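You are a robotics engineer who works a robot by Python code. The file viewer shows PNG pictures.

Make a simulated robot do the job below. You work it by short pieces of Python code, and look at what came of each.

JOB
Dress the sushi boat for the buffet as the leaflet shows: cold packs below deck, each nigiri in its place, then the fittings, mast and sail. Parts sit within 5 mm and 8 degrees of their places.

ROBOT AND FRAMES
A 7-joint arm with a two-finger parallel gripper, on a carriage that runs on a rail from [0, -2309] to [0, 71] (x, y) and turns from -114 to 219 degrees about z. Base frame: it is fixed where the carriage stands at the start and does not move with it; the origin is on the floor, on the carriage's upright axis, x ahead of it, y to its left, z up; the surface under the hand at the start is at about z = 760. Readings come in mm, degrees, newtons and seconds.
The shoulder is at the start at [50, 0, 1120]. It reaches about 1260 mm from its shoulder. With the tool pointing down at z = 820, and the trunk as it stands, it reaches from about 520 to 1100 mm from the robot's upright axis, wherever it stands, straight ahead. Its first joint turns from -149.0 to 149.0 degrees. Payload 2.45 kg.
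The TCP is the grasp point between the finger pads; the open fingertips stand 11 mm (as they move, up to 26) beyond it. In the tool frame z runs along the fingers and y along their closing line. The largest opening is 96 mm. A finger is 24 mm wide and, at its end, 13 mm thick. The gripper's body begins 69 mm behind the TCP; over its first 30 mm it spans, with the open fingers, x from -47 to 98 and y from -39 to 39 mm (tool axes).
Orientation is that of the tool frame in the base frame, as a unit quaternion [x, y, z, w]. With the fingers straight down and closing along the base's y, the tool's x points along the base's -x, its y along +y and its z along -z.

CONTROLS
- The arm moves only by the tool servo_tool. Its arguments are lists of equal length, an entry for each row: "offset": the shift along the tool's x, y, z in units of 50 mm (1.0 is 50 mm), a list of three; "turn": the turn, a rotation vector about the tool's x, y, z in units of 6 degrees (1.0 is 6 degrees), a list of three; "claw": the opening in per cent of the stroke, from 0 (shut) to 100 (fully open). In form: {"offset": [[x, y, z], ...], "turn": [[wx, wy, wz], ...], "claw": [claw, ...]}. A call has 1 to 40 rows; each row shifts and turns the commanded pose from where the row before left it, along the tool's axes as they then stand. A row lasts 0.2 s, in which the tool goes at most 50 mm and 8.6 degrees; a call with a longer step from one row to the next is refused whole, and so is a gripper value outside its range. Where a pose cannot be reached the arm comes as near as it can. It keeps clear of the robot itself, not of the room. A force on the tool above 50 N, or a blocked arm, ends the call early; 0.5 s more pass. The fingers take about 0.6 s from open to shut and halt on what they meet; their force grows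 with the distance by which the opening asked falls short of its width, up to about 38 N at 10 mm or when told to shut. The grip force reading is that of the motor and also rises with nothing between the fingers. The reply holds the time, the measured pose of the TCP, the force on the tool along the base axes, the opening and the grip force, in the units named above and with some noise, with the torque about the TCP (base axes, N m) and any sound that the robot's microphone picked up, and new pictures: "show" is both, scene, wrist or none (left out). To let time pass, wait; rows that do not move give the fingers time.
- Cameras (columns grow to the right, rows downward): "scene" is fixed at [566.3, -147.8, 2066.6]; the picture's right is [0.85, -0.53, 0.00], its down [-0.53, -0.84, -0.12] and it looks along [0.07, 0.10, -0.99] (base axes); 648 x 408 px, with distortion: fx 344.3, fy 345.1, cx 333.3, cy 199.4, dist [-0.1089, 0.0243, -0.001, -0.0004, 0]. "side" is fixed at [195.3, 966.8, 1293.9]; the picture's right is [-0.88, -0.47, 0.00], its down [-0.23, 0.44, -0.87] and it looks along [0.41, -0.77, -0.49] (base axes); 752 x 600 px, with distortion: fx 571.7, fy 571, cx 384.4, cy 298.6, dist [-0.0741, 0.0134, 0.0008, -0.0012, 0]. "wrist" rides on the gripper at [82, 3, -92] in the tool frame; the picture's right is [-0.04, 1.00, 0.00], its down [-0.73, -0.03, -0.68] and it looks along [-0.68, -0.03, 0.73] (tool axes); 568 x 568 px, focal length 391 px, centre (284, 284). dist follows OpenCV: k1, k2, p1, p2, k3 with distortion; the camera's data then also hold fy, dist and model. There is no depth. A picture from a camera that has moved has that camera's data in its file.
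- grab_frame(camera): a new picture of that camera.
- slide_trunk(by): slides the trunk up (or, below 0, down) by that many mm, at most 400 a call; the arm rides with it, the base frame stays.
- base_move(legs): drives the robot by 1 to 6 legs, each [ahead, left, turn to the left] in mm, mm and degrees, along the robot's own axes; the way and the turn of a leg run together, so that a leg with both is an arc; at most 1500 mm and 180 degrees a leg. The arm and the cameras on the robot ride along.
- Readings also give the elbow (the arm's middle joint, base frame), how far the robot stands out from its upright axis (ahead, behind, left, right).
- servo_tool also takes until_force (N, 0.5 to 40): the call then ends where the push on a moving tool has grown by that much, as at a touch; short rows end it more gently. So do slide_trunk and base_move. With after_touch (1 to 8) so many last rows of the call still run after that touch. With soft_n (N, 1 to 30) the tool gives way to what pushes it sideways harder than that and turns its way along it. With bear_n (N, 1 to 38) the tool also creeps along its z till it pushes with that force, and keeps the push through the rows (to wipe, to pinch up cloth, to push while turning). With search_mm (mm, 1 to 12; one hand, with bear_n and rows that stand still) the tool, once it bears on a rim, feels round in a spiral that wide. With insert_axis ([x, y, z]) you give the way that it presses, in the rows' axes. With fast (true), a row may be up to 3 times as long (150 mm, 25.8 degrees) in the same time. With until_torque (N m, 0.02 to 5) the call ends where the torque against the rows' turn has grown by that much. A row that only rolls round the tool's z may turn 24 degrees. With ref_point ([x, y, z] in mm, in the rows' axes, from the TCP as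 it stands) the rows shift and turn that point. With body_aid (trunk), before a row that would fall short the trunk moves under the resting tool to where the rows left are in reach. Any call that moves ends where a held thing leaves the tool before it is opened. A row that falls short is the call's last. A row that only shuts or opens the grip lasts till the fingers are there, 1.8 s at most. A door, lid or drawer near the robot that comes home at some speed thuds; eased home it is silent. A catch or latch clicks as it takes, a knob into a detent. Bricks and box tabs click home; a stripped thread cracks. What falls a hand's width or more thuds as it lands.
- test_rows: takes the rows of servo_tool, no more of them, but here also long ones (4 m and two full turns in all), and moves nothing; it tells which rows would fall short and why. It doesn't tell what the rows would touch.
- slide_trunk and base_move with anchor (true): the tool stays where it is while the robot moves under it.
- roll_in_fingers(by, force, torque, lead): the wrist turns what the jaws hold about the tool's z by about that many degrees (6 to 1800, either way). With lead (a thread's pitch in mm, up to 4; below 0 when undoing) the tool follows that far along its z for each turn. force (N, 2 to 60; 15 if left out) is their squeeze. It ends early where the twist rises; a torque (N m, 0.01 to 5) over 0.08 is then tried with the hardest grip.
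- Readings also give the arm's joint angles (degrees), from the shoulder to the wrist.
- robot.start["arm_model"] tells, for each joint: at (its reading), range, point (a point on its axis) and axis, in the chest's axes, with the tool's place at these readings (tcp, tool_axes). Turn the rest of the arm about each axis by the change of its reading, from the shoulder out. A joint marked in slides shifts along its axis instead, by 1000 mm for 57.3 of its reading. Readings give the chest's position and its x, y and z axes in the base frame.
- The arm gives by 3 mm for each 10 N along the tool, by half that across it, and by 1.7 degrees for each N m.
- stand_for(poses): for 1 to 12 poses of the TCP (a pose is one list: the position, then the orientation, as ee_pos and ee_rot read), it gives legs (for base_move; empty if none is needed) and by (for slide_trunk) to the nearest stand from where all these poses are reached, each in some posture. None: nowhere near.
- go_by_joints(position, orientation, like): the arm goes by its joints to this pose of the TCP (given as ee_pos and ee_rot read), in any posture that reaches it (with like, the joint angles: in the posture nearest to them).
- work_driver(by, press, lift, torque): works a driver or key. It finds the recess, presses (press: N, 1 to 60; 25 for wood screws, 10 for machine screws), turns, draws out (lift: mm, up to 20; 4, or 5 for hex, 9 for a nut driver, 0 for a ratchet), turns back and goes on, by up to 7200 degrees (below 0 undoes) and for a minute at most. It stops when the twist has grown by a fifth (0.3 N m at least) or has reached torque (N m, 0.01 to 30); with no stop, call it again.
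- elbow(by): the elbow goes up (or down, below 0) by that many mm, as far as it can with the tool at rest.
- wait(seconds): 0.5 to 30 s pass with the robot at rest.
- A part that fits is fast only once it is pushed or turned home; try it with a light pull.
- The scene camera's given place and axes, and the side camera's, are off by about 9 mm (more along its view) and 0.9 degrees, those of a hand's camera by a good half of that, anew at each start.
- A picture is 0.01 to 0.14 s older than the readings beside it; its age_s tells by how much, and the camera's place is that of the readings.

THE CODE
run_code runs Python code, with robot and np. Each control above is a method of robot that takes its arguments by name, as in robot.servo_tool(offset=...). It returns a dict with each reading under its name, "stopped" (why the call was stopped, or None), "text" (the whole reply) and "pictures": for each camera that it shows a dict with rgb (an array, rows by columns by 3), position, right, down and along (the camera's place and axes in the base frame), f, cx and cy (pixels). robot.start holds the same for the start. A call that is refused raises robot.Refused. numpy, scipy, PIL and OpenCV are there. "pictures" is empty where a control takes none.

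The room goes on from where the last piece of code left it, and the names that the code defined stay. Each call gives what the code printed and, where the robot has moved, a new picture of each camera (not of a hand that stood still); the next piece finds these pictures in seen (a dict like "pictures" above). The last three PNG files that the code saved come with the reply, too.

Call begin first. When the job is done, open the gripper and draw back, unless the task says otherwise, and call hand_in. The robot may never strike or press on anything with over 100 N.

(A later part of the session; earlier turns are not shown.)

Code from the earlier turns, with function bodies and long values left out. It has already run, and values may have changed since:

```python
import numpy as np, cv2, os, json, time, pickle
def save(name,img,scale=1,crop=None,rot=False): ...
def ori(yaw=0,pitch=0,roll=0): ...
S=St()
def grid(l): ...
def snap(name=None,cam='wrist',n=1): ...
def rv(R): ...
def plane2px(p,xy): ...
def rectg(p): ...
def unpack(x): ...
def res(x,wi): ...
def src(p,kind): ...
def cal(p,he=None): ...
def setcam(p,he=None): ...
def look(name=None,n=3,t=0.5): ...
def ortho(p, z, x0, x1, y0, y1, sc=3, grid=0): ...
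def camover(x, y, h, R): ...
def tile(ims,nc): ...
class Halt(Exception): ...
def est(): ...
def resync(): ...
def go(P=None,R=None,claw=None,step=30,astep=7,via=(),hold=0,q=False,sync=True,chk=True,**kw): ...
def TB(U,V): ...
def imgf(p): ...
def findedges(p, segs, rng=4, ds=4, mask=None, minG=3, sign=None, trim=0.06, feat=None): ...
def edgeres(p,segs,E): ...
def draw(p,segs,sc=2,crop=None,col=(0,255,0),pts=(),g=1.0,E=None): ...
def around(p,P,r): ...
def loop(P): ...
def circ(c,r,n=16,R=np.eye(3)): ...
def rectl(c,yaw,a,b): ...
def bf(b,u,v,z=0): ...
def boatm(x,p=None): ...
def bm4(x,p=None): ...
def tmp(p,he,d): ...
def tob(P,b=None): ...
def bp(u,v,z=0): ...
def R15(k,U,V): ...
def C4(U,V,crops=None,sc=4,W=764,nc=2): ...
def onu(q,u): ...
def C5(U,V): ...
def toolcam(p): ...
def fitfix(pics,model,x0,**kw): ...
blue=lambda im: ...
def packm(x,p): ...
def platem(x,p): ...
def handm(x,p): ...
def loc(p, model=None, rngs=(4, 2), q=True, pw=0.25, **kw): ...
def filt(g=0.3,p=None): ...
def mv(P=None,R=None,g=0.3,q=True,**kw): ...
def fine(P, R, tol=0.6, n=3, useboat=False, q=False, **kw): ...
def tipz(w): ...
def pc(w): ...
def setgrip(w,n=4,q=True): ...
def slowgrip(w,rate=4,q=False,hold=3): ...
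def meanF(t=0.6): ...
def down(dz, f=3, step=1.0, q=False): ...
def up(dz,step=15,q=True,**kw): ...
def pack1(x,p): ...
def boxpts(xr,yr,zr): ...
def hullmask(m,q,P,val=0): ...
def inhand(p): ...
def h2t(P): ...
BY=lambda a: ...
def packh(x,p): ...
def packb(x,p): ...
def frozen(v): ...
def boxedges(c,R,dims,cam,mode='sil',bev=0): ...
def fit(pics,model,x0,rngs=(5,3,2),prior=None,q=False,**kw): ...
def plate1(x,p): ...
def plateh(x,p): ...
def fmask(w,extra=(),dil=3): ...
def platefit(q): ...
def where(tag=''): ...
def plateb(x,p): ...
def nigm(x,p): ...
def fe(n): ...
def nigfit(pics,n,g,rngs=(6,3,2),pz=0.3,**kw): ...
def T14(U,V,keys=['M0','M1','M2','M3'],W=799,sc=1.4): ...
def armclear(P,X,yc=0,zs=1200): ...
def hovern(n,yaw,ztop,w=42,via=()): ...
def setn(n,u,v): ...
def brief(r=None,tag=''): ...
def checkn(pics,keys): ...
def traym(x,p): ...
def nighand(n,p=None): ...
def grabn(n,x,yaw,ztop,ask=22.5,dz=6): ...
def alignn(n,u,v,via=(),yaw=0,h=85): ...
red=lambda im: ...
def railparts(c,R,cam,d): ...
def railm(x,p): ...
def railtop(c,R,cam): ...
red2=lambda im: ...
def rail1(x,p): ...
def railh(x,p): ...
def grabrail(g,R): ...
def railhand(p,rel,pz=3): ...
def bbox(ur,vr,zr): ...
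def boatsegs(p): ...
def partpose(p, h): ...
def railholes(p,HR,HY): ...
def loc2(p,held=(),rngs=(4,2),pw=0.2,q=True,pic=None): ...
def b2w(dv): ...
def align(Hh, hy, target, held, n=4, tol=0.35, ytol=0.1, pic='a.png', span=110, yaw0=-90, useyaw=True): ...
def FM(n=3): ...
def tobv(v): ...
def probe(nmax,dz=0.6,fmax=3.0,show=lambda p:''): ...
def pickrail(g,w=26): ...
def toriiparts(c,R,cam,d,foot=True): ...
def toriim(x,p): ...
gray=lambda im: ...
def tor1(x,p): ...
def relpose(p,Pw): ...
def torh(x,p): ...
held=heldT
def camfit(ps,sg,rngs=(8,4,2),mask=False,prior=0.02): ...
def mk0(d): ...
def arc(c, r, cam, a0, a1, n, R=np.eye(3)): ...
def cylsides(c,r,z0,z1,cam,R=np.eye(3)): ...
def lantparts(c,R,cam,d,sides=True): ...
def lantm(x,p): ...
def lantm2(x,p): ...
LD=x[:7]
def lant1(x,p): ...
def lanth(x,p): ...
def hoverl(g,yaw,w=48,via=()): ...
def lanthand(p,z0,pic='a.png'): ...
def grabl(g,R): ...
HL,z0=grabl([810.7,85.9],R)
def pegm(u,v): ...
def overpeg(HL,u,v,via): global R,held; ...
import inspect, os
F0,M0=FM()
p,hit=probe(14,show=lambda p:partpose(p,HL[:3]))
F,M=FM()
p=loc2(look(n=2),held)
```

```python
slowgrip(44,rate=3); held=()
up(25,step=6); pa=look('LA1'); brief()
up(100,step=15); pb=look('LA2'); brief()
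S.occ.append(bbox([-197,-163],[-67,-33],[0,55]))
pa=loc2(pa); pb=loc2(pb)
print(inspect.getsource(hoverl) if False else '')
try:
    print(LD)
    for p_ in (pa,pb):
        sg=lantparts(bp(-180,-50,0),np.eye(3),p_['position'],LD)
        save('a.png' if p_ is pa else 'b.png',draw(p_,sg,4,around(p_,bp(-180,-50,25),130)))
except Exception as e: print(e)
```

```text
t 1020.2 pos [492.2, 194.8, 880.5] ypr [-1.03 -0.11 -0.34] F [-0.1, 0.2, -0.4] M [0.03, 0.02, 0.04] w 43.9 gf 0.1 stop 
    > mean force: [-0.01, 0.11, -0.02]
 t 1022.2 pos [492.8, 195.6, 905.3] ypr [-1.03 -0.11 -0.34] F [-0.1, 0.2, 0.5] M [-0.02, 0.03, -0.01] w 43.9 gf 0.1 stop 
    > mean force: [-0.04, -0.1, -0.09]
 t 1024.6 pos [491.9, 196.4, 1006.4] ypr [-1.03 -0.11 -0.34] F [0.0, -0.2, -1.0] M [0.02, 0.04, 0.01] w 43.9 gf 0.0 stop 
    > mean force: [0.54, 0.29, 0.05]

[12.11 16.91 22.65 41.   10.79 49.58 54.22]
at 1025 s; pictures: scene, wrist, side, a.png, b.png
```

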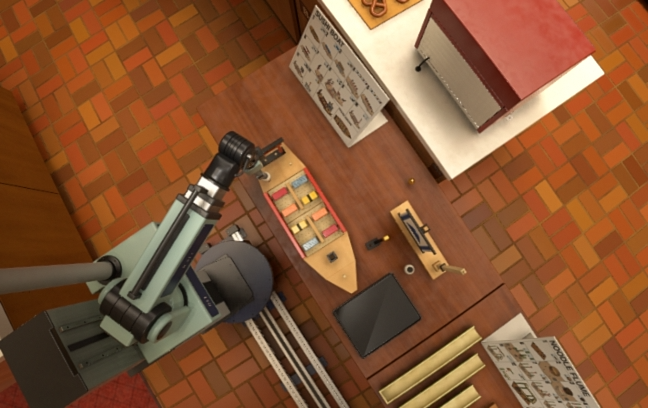

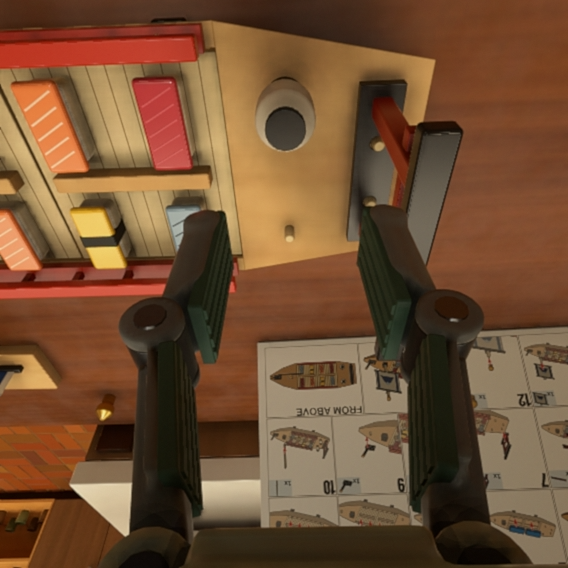

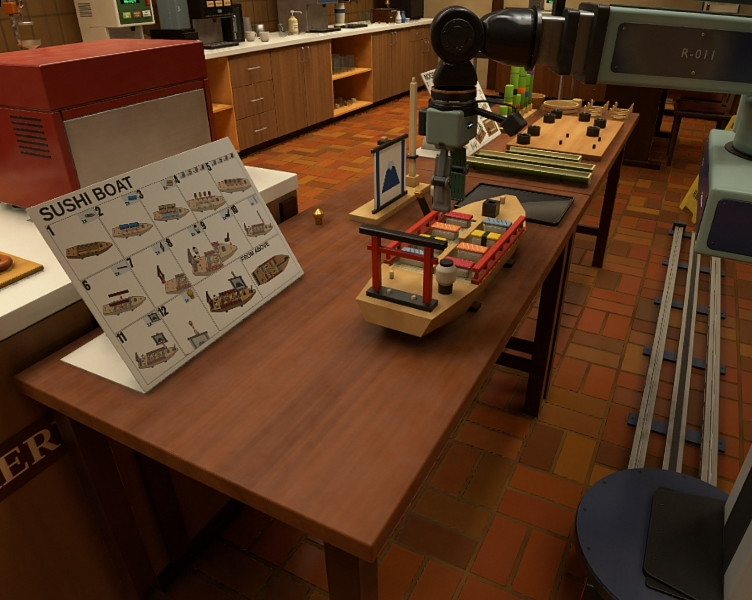

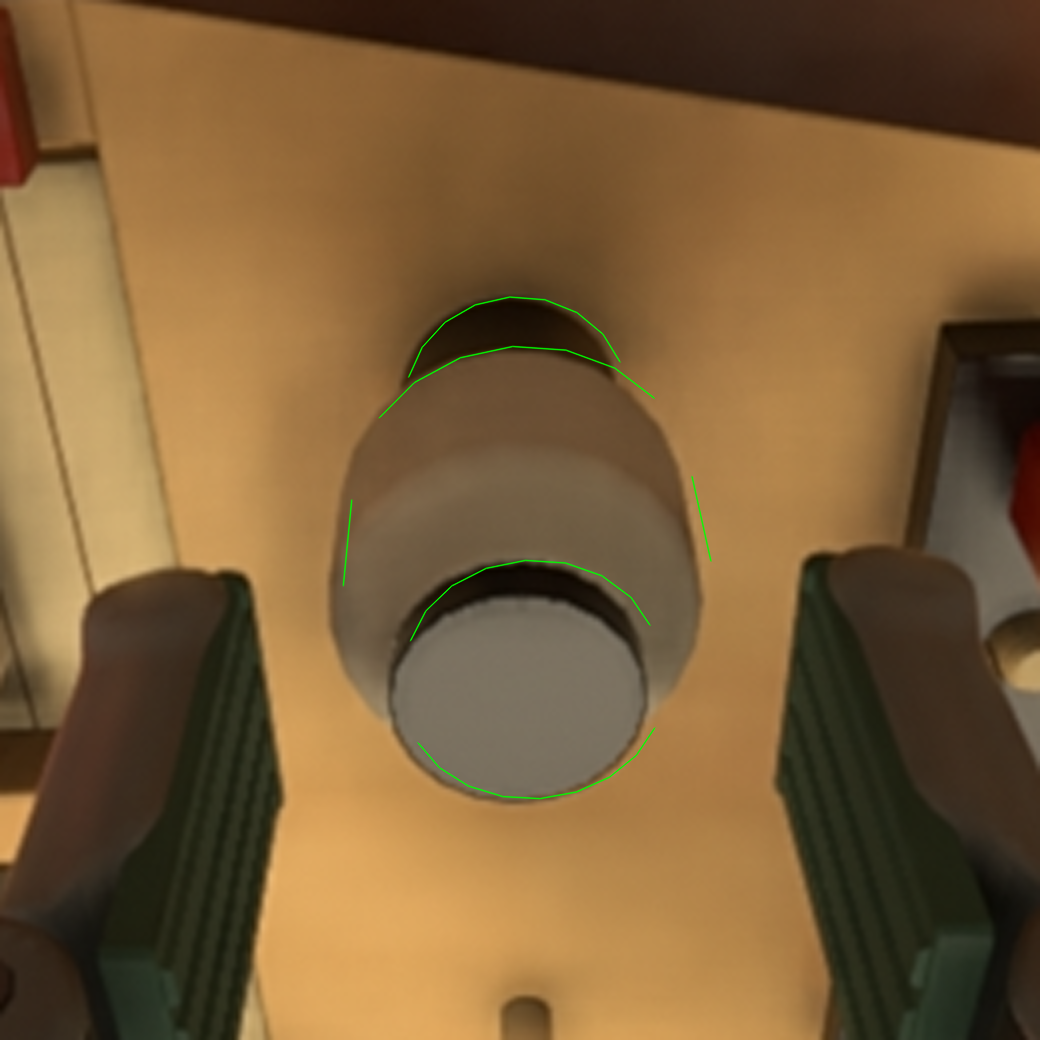

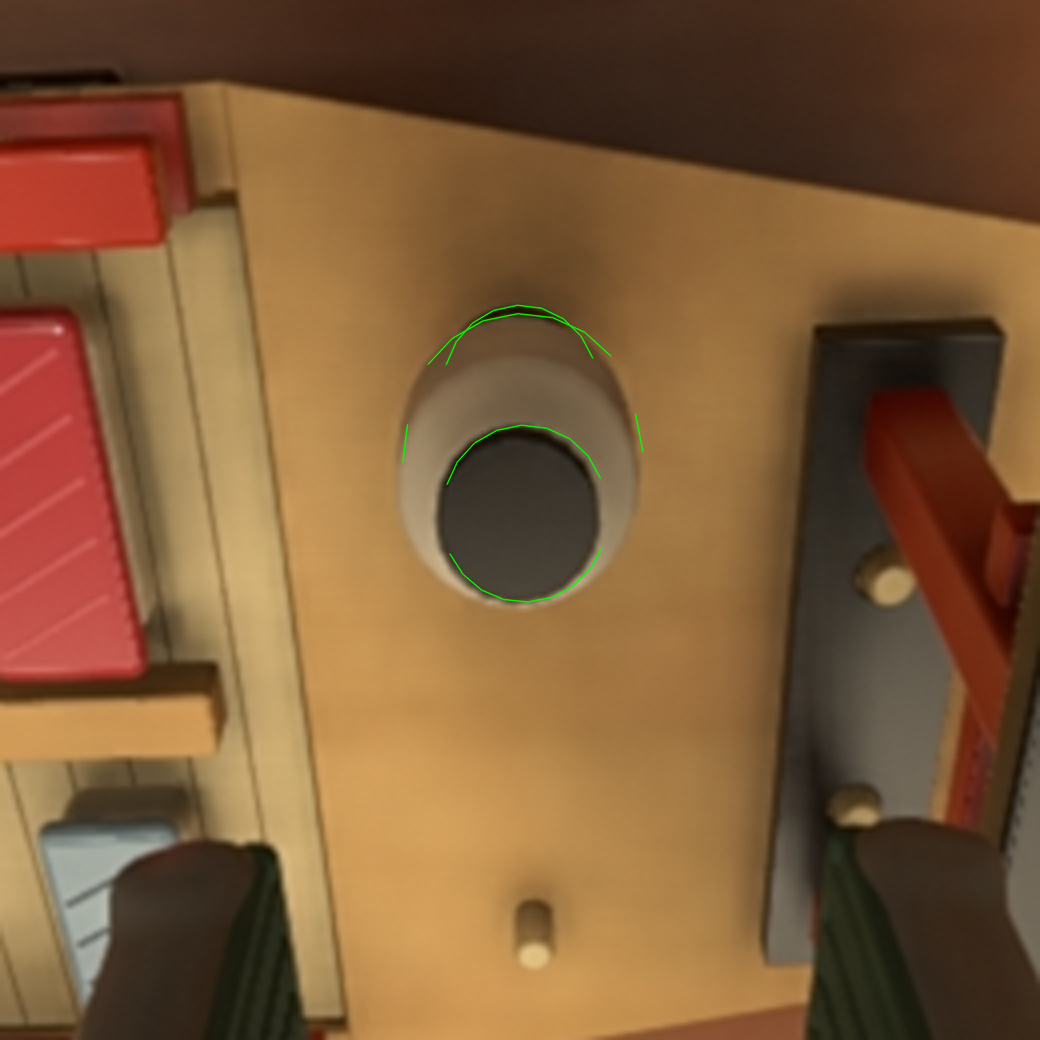

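```python
import dis,io
def show(fn):
    out=[]
    for ins in dis.get_instructions(fn):
        if ins.opname in('RESUME','PRECALL','PUSH_NULL','CACHE','POP_TOP','COPY_FREE_VARS','MAKE_CELL'): continue
        if ins.opname.startswith('STORE'): out.append('->'+str(ins.argrepr)+';\n')
        elif ins.opname.startswith('CALL'): out.append('()')
        elif ins.opname.startswith('BUILD'): out.append('[%s]'%ins.arg)
        else: out.append(str(ins.argrepr).replace('NULL + ','').replace(' + NULL','').replace('NULL|self + ','.') or ins.opname[:8])
    print(fn.__name__,':',' '.join(out))
for f in (hoverl,grabl,lanthand,overpeg,lant1,lanth,inhand,relpose,fmask): show(f)
print(S.last['joint angles'], {k:v for k,v in S.last.items() if k not in('pictures','text')})
```

```text
hoverl : ori yaw 0 () ->R;
 np array|self g 0 BINARY_S g 1 BINARY_S 810.0 [3] () ->P;
 mv P [0] (0, 0, 75) LIST_EXT + R pc w () via ('claw', 'via') () fine P [0] (0, 0, 42) LIST_EXT + R 2 12 0.8 ('n', 'step', 'tol') () ->p;
 fmask w 1 ('dil',) () p 'mask' ->;
 fit p [1] lant1 g None 2 BINARY_S 3 (6, 3, 2) 1.5 0.2 ('minG', 'rngs', 'ds', 'trim') () ->x;
 save 'a.png' draw p lant1 x, p () 5 around p np r_ x 785 [2] BINARY_S 80 () 0.6 ('g',) () () x, R [2] RETURN_V
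grabl : np array|self g 0 BINARY_S g 1 BINARY_S 810.0 [3] () ->P;
 mv P [0] (0, 0, 14) LIST_EXT + R 10 ('step',) () mv P, R 4 ('step',) () look () ->pa;
 slowgrip 39 4.5 1 True ('rate', 'hold', 'q') () slowgrip 27 2 ('rate',) () ->r;
 look () ->pb;
 760 pa 'T' BINARY_S 2 BINARY_S pb 'T' BINARY_S 2 BINARY_S + 2 / - ->z0;
 print 'z0' z0 () lanthand pb, z0 () ->h0;
 31 r 'grip_width' BINARY_S SWAP COPY bool(<) to L1 36 bool(<) to L3 to L2 Halt 'grip?' () RAISE_VA up 8 2 ('step',) () up 50 () lanthand look () z0 () z0 [2] RETURN_V
lanthand : inhand p () ->q;
 fmask p 'w' BINARY_S 0 ('dil',) () q 'mask' ->;
 255 q 'mask' BINARY_S None None [2] 255 335 [2] [2] ->;
 fit q [1] lanth 0 0 z0 0 0 [5] 3 (8, 4, 2) 1.2 0.2 [0] (0, 0, 3, 0.5, 0.5) LIST_EXT ('minG', 'rngs', 'ds', 'trim', 'prior') () ->x;
 save pic draw q lanth x, q () 5 around q [0] (0, 0, -20) LIST_EXT 85 () 0.6 S Es 0 BINARY_S ('g', 'E') () () x RETURN_V
overpeg : boxpts -18 18 [2] -18 18 [2] -5 32 [2] () boxpts -13 13 [2] -13 13 [2] 30 51 [2] () [2] ->held;
 BY 0 () ->R;
 bp u, v 0 () Rz BOAT 2 BINARY_S () HL None 3 BINARY_S @ - ->t;
 mv t [0] (0, -25, 95) LIST_EXT + R via ('via',) () mv t [0] (0, 0, 85) LIST_EXT + R 10 ('step',) () mv t [0] (0, 0, 42) LIST_EXT + R 10 ('step',) () loc2 look () held False 'a.png' (6, 3, 2) ('q', 'pic', 'rngs') () ->p;
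 print 'foot' partpose p, HL None 3 BINARY_S () () False p 'mask' ->;
 fit p [1] pegm u, v () u, v [2] 2 (3, 2) 0.8 0.2 ('minG', 'rngs', 'ds', 'trim') () ->x;
 print 'peg seen at' x () save 'b.png' draw p pegm u, v () u, v [2] p () 10 around p bp u, v 10 () 40 () S Es 0 BINARY_S ('E',) () () p RETURN_V
lant1 : lantparts np array|self x 0 BINARY_S x 1 BINARY_S 760.0 [3] () np eye|self 3 () p 'position' BINARY_S LD () RETURN_V
lanth : lantparts np array|self x None 3 BINARY_S () Ry x 3 BINARY_S () Rx x 4 BINARY_S () @ p 'position' BINARY_S LD False ('sides',) () RETURN_V
inhand : dict p () ->q;
 np zeros|self 3 () q 'T' ->;
 R0 copy|self () q 'TR' ->;
 setcam q () fmask p 'w' BINARY_S () q 'mask' ->;
 q RETURN_V
relpose : np array|self Pw () p 'T' BINARY_S - p 'TR' BINARY_S @ R0 T @ RETURN_V
fmask : toolcam S pics 'G100' BINARY_S () ->q;
 np full|self (568, 568) 255 np uint8 () ->m;
 tipz w () ->t, w;
 2 / ->h;
 (1, -1) GET_ITER EXTENDED to L6 ->s_;
 hullmask m, q boxpts -12 12 [2] s_, h 0.5 - * s_, h 13 + * [2] t 46 - t [2] () () np arange|self 12 () np pi * 6 / ->a;
 np array|self (-13, 13) GET_ITER x b SWAP [0] SWAP GET_ITER to L5 ->x, a;
 GET_ITER GET_ITER to L4 ->b, x;
 s_, h 12.5 + 8.5 np cos|self b () * + * t 43 - 8.5 np sin|self b () * + [3] LIST_APP to L3 END_FOR to L2 END_FOR SWAP ->b;
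 ->x;
 () ->kn;
 hullmask m, q np r_ kn boxpts -12 12 [2] s_, h * s_, h 13 + * [2] t 15 - [1] () [2] BINARY_S () hullmask m, q np r_ kn boxpts -13 13 [2] s_ 18 * s_ 36 * [2] -72 [1] () [2] BINARY_S () EXTENDED to L1 END_FOR 0 m 520 None ->;
 extra GET_ITER to L8 ->P;
 hullmask m, q np array|self P float () () to L7 END_FOR cv2 erode|self m np ones|self 2 dil * 1 + 2 dil * 1 + [2] np uint8 () () RETURN_V SWAP SWAP ->b;
 ->x;
 RERAISE
[-24.2, 92.6, 0.8, 0.8, -0.2, -92.9, 25.9] {'stopped': None, 'time': 1024.6, 'ee_pos': [491.9, 196.4, 1006.4], 'ee_rot': [0.009, 1.0, -0.003, -0.001], 'force': [0.0, -0.2, -1.0], 'mean force': [0.54, 0.29, 0.05], 'moment': [0.02, 0.04, 0.01], 'grip_width': 43.9, 'gripper_force': 0.0, 'joint angles': [-24.2, 92.6, 0.8, 0.8, -0.2, -92.9, 25.9], 'elbow': [401.8, 153.2, 1216.1], 'trunk travel left (down, up)': [-706.0, 4.0], 'robot x, y, heading': [2.9, -6.0, 0.4], 'stands out': [543.0, 267.0, 298.0, 2512.0], 'chest position': [-0.7, -7.7, 1200.0], 'chest axes': [[0.9999, 0.0116, 0.0], [-0.0116, 0.9999, 0.0], [0.0, 0.0, 1.0]]}
at 1025 s; pictures: none, as the robot has not moved
```

```python
g,R=hoverl([744.8,-365.4],0,via=[(np.array([600,50,1006.]),ori(0)),(np.array([720,-365,960.]),ori(0))])
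print(g); brief()
```

```text
!! off command by [2.8 2.6 4.1]
fine err [-0.16  0.94 -0.27] [ 0.04 -0.44 -0.13] tries 2
fit [ 745.68 -365.6 ] n [84] med 0.37 rms 0.53
[ 745.68 -365.6 ]
 t 1034.5 pos [744.8, -364.6, 851.4] ypr [-0.11  0.57  0.12] F [1.0, -0.2, -0.5] M [0.0, -0.02, -0.02] w 48.0 gf 0.1 stop 
    > mean force: [0.22, -0.27, -0.03]
at 1034 s; pictures: scene, wrist, side, a.png
```

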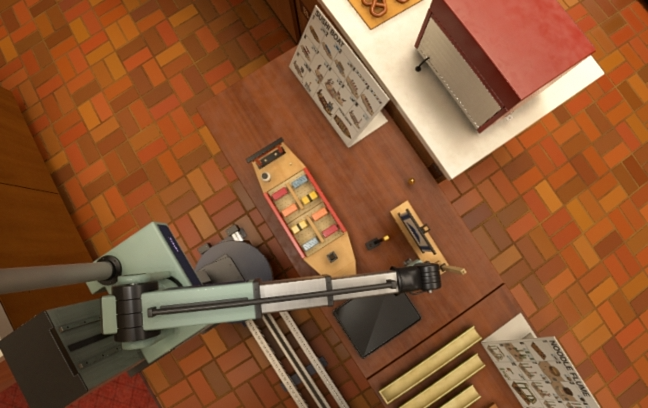

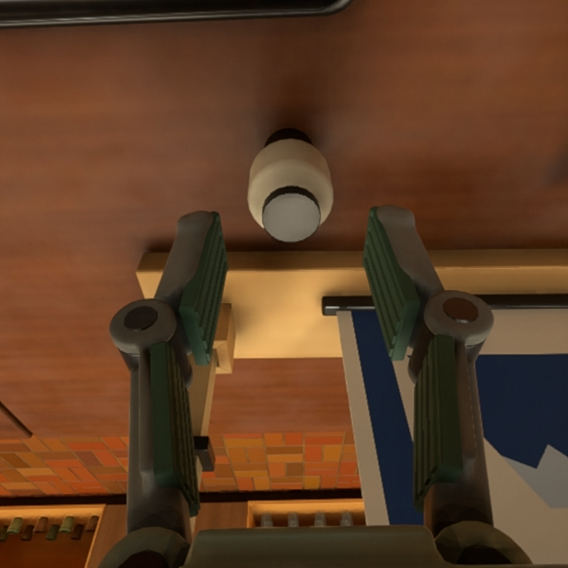

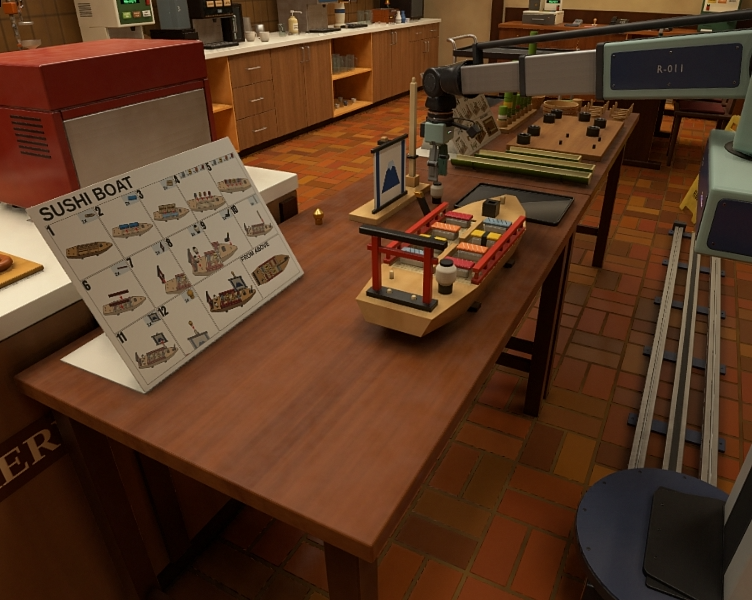

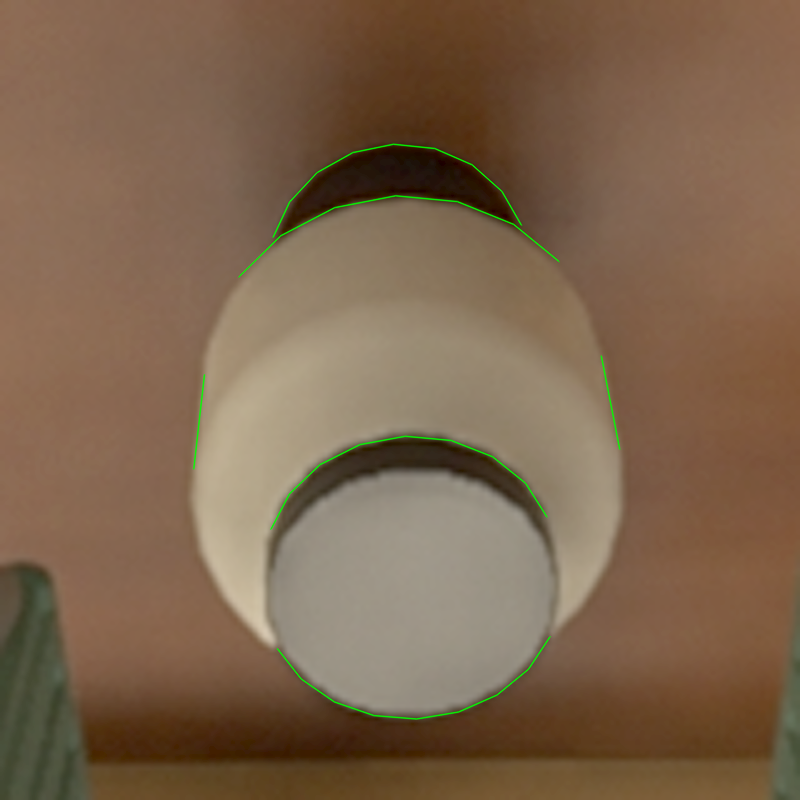

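```python
look('SL0')
HL,z0=grabl(g,R); print(HL,z0); brief()
```

```text
t 1041.9 pos [747.6, -364.2, 811.2] ypr [-0.11 -0.11 -0.  ] F [-0.6, 0.5, 0.1] M [0.01, 0.02, -0.01] w 33.5 gf 18.6 stop 
    > mean force: [0.03, 0.04, 0.04]
z0 -50.961155596302206
fit [  0.65  -0.21 -51.51   0.16   0.07] n [77] med 0.28 rms 0.4
fit [  0.42  -0.23 -50.77  -0.14   0.03] n [79] med 0.28 rms 0.43
[  0.42  -0.23 -50.77  -0.14   0.03] -50.961155596302206
 t 1045.3 pos [745.8, -366.4, 869.2] ypr [-0.11 -0.11 -0.  ] F [0.3, -1.2, 0.1] M [0.04, 0.01, -0.05] w 33.5 gf 18.8 stop 
    > mean force: [0.29, -0.37, -0.07]
at 1045 s; pictures: scene, wrist, side, a.png
```

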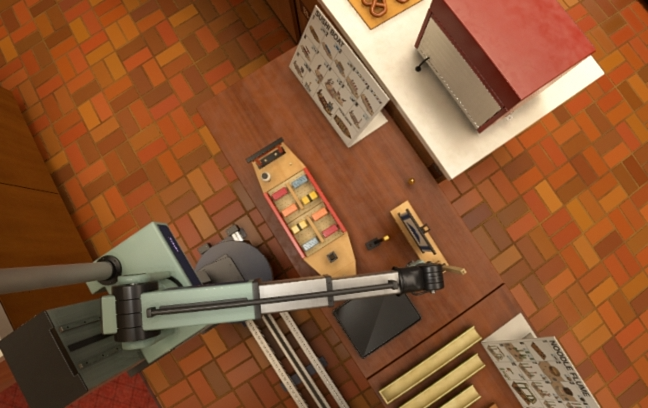

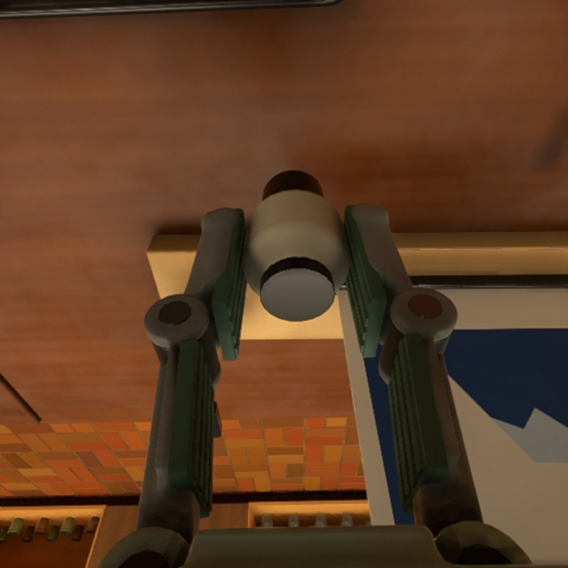

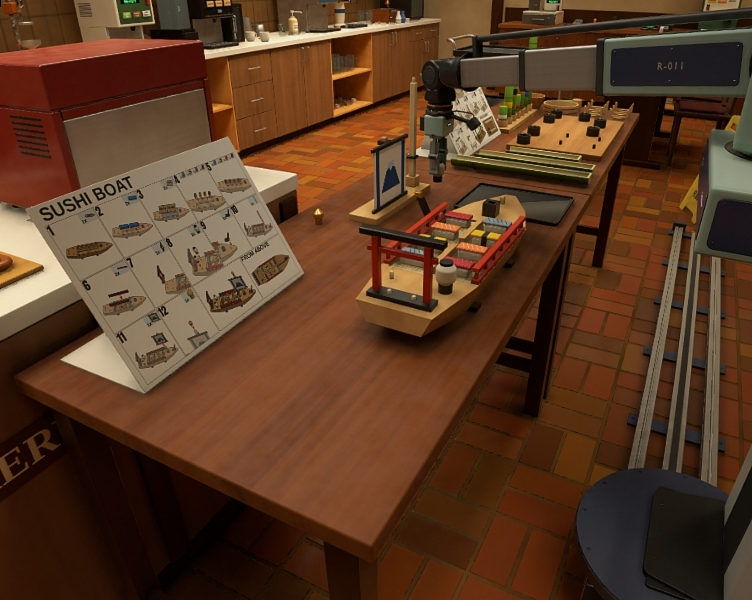

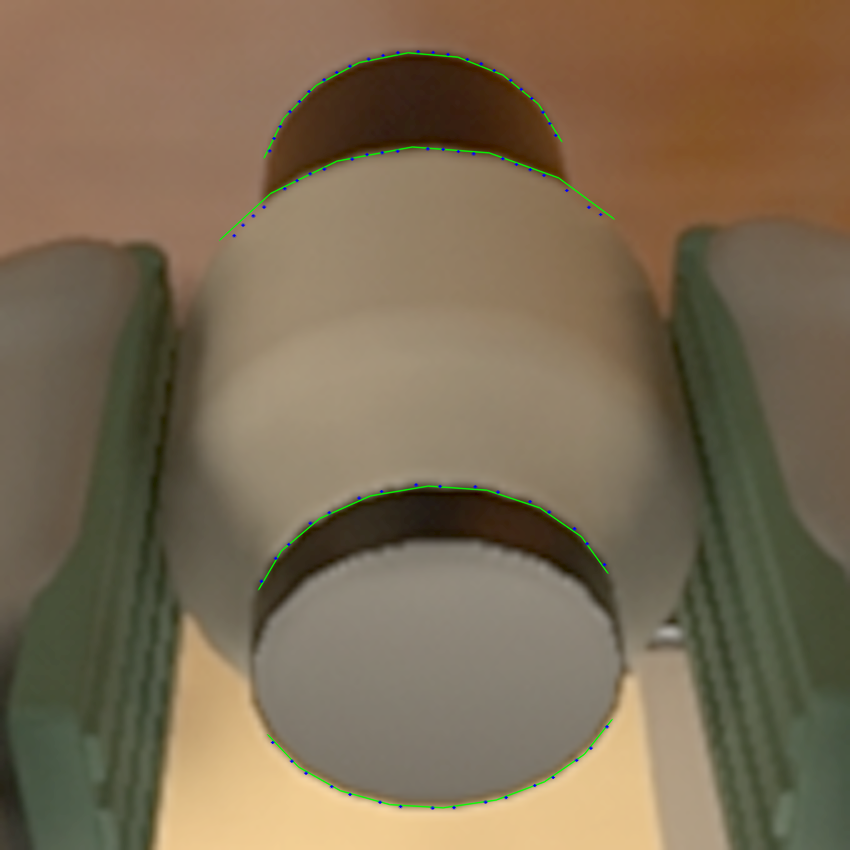

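```python
p=overpeg(HL,-180,50,via=[(np.array([715,-365,985.]),ori(0)),(np.array([620,-50,985.]),ori(0))])
held=[boxpts([-18,18],[-18,18],[-5,32]),boxpts([-13,13],[-13,13],[30,51])]
brief()
```

```text
loc d [-0.35 -0.15  0.7   0.12 -0.06 -1.03] n 100 med 0.09
foot [-179.9    48.74   43.44]
fit [-179.86   50.01] n [16] med 0.04 rms 0.07
peg seen at [-179.86   50.01]
 t 1055.3 pos [590.6, 192.8, 922.3] ypr [-0.92  0.   -0.23] F [-0.2, -0.4, 0.3] M [0.03, 0.01, 0.01] w 33.5 gf 17.6 stop 
    > mean force: [0.24, -0.34, -0.15]
at 1055 s; pictures: scene, wrist, side, a.png, b.png
```

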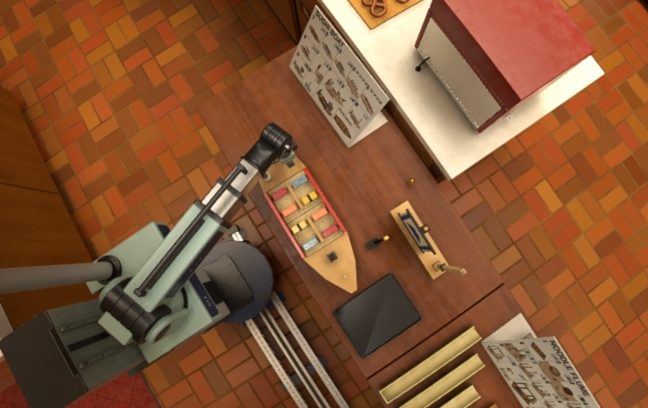

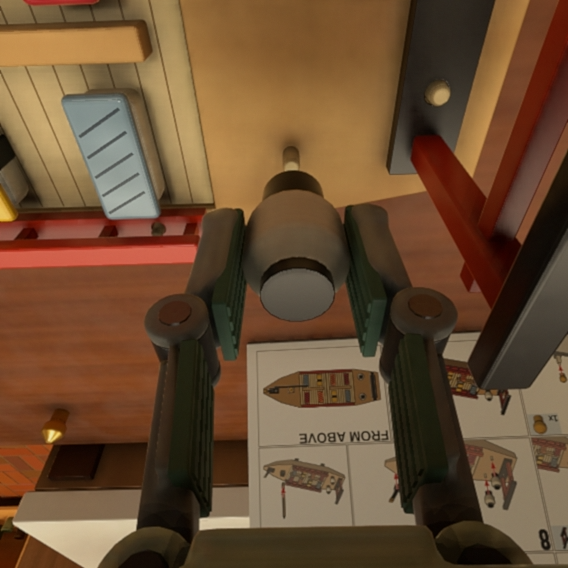

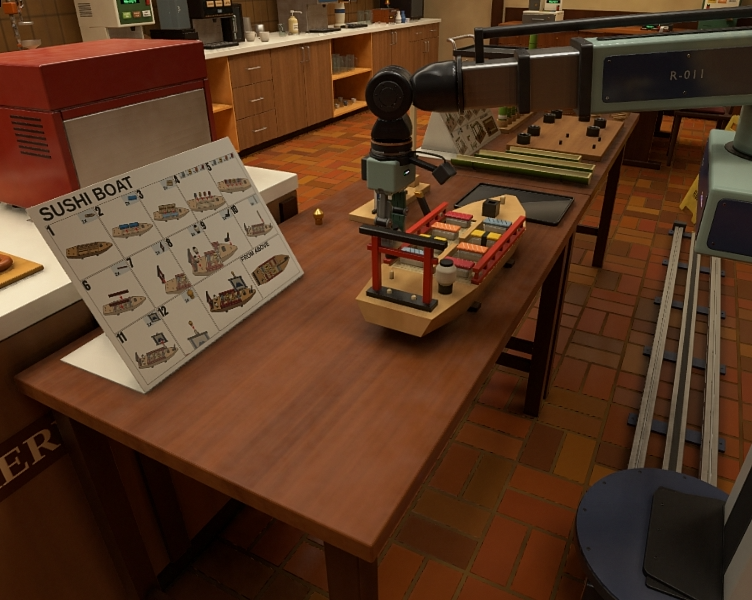

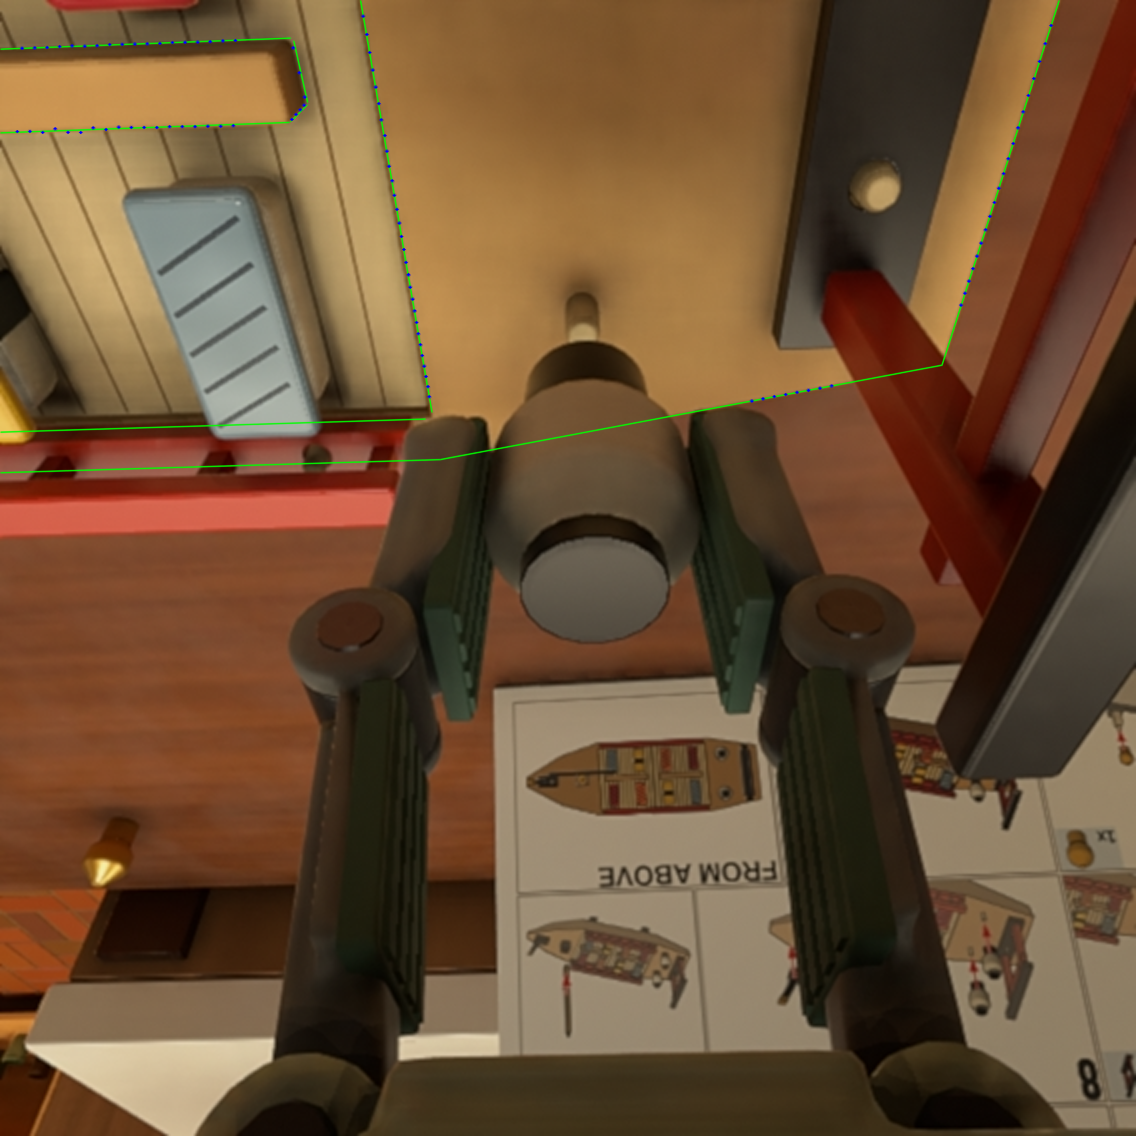

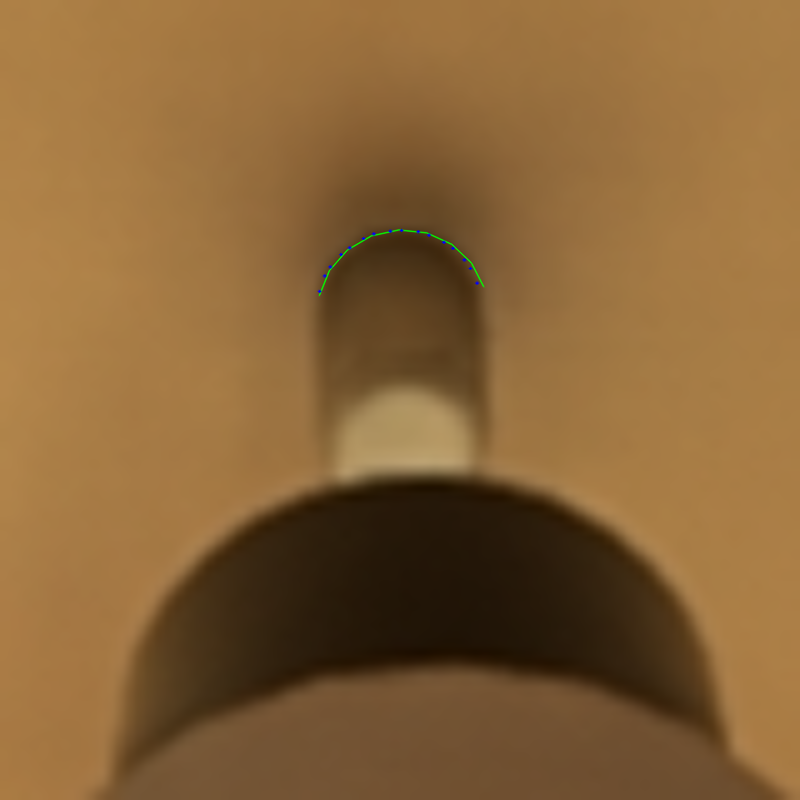

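```python
mv(S.cp+b2w(np.array([0,1.0,0]))+[0,0,-24],S.cR,g=0,step=6)
p=align(HL[:3],0,np.array([-179.85,50,17.5]),held,n=5,yaw0=0,useyaw=False,tol=0.4)
F0,M0=FM(); p,hit=probe(13,show=lambda p:partpose(p,HL[:3])); print(hit)
```

```text
err [-0.21 -0.08  1.09] yaw -0.12 tilt [-0.06 -0.17] d [-0.52  0.38  0.41] 82
0 F(u,v,z) [-0.04 -0.08 -0.17] M [ 0.003 -0.018 -0.012] [-180.07   49.88   17.57]
1 F(u,v,z) [-0.25 -0.01 -0.39] M [-0.007 -0.013 -0.007] [-180.07   49.86   17.57]
2 F(u,v,z) [-0.16 -0.1  -0.17] M [ 0.003 -0.008 -0.017] [-179.2    49.36   17.5 ]
3 F(u,v,z) [-0.19  0.14 -0.04] M [ 0.003 -0.003 -0.027] [-179.17   49.36   16.48]
4 F(u,v,z) [-0.04 -0.16 -0.35] M [-0.022 -0.013 -0.022] [-179.18   49.34   16.48]
5 F(u,v,z) [-0.1  -0.03 -0.12] M [ 0.003  0.012 -0.022] [-179.17   49.35   15.46]
6 F(u,v,z) [ 0.13  0.24 -0.24] M [-0.017 -0.023 -0.022] [-180.01   49.9    15.41]
7 F(u,v,z) [-0.09 -0.09 -0.03] M [ 0.003  0.012 -0.007] [-180.03   49.87   14.45]
8 F(u,v,z) [-0.38 -0.05 -0.21] M [-0.012 -0.008 -0.002] [-179.96   49.92   13.31]
9 F(u,v,z) [-0.23 -0.14 -0.14] M [-0.002  0.002 -0.002] [-179.95   49.89   13.32]
10 F(u,v,z) [-0.58 -0.2  -0.06] M [-0.017 -0.018 -0.027] [-179.96   49.86   12.35]
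11 F(u,v,z) [-0.14 -0.03  0.02] M [-0.012 -0.008 -0.012] [-179.96   49.87   12.35]
12 F(u,v,z) [-0.29  0.09 -0.45] M [-0.007 -0.008 -0.012] [-179.92   49.91   11.31]
False
at 1077 s; pictures: scene, wrist, side, a.png
```

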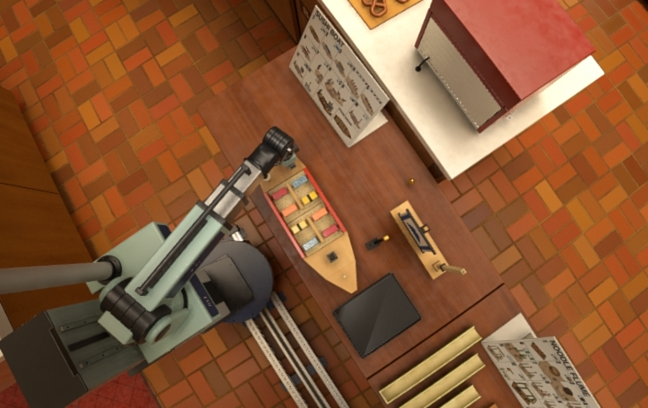

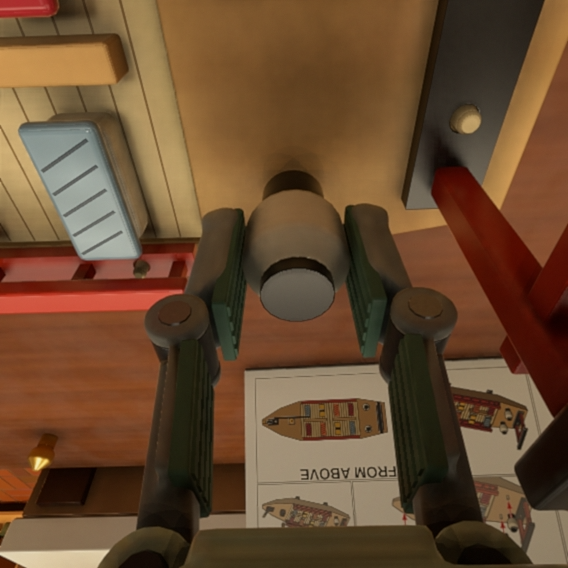

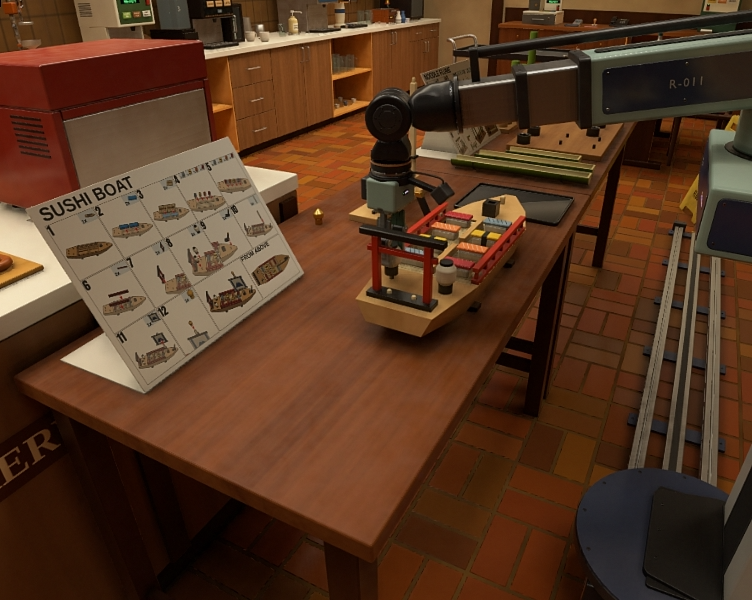

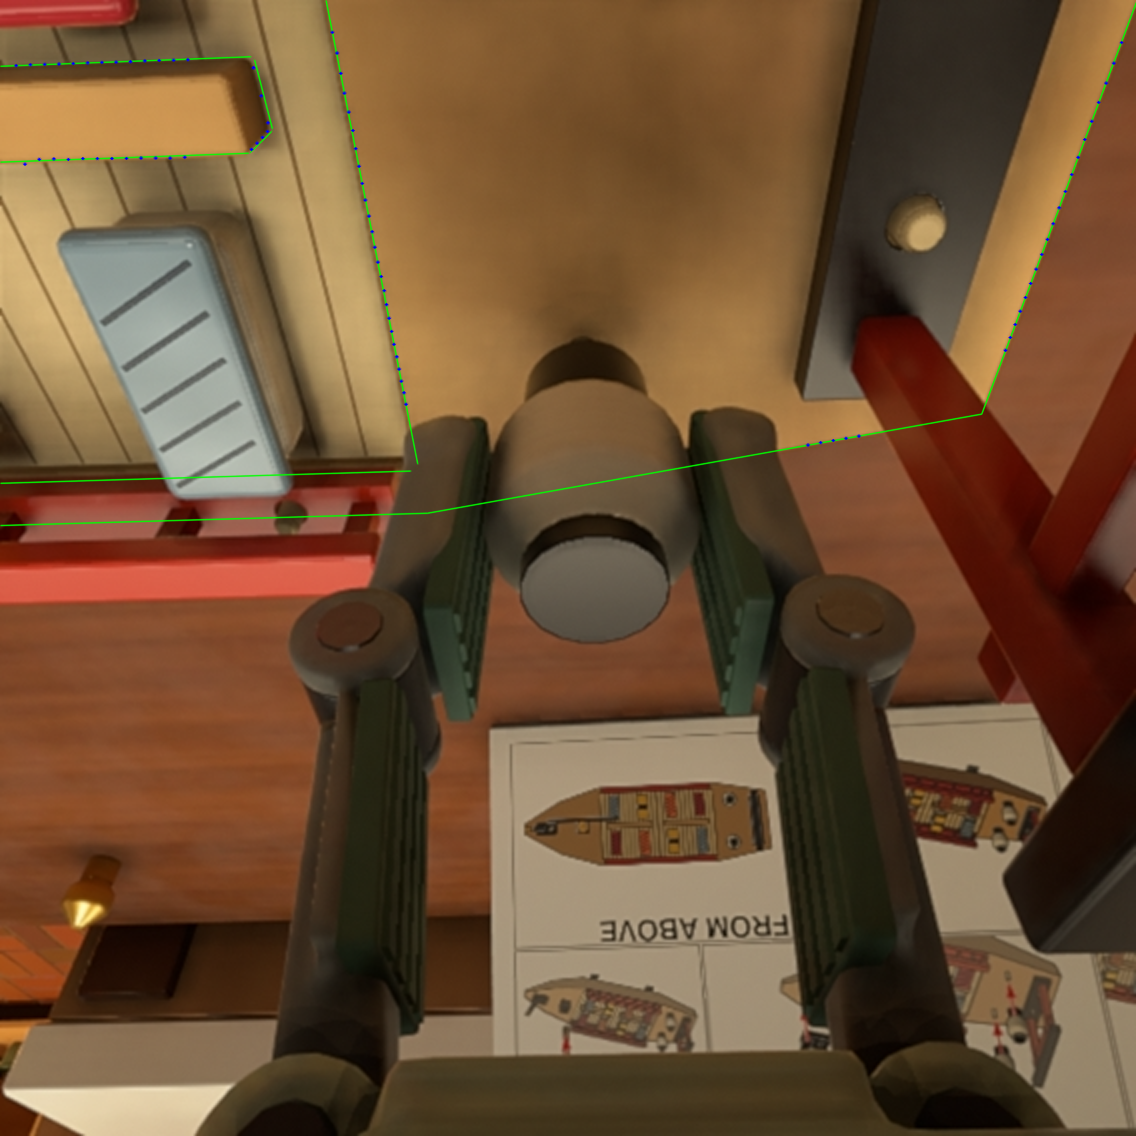

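```python
down(15,f=3,step=0.7); F,M=FM(); p=loc2(look(n=2),held); c=partpose(p,HL[:3]); print(tobv(F-F0),M-M0,c)
if c[2]<2:
    slowgrip(44,rate=3); held=()
    up(25,step=6); pa=look('LB1'); brief()
    up(100,step=15); pb=look('LB2'); brief()
    S.occ.append(bbox([-197,-163],[33,67],[0,55]))
    pa=loc2(pa); pb=loc2(pb)
    ims=[]
    for p_ in (pa,pb):
        sg=lantparts(bp(-180,50,0),np.eye(3),p_['position'],LD)
        ims.append(draw(p_,sg,3,around(p_,bp(-180,50,25),120)))
    save('a.png',tile(ims,2))
```

```text
t 1081.2 pos [591.7, 192.1, 880.0] ypr [-0.92  0.   -0.11] F [0.3, 0.1, 0.8] M [0.03, 0.01, -0.02] w 33.5 gf 18.2 stop stopped in row 19: the force on the tool changed by as much as was ask
[-0.63  0.12  0.04] [0.01 0.   0.  ] [-179.33   49.45    1.06]
 t 1085.6 pos [591.7, 192.1, 880.0] ypr [-0.92  0.   -0.11] F [0.2, 0.2, -0.7] M [0.0, 0.02, 0.02] w 43.7 gf 0.1 stop 
    > mean force: [0.04, 0.02, 0.06]
 t 1087.6 pos [592.4, 192.6, 906.5] ypr [-0.92  0.   -0.11] F [0.0, -0.2, 0.0] M [-0.01, -0.02, 0.02] w 43.7 gf 0.0 stop 
    > mean force: [-0.26, -0.21, -0.46]
 t 1090.0 pos [592.8, 192.1, 1006.4] ypr [-0.92  0.   -0.11] F [0.8, -0.6, -0.5] M [0.0, -0.01, 0.0] w 43.7 gf 0.1 stop 
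    > mean force: [-0.3, 0.03, 0.09]
at 1090 s; pictures: scene, wrist, side, a.png
```

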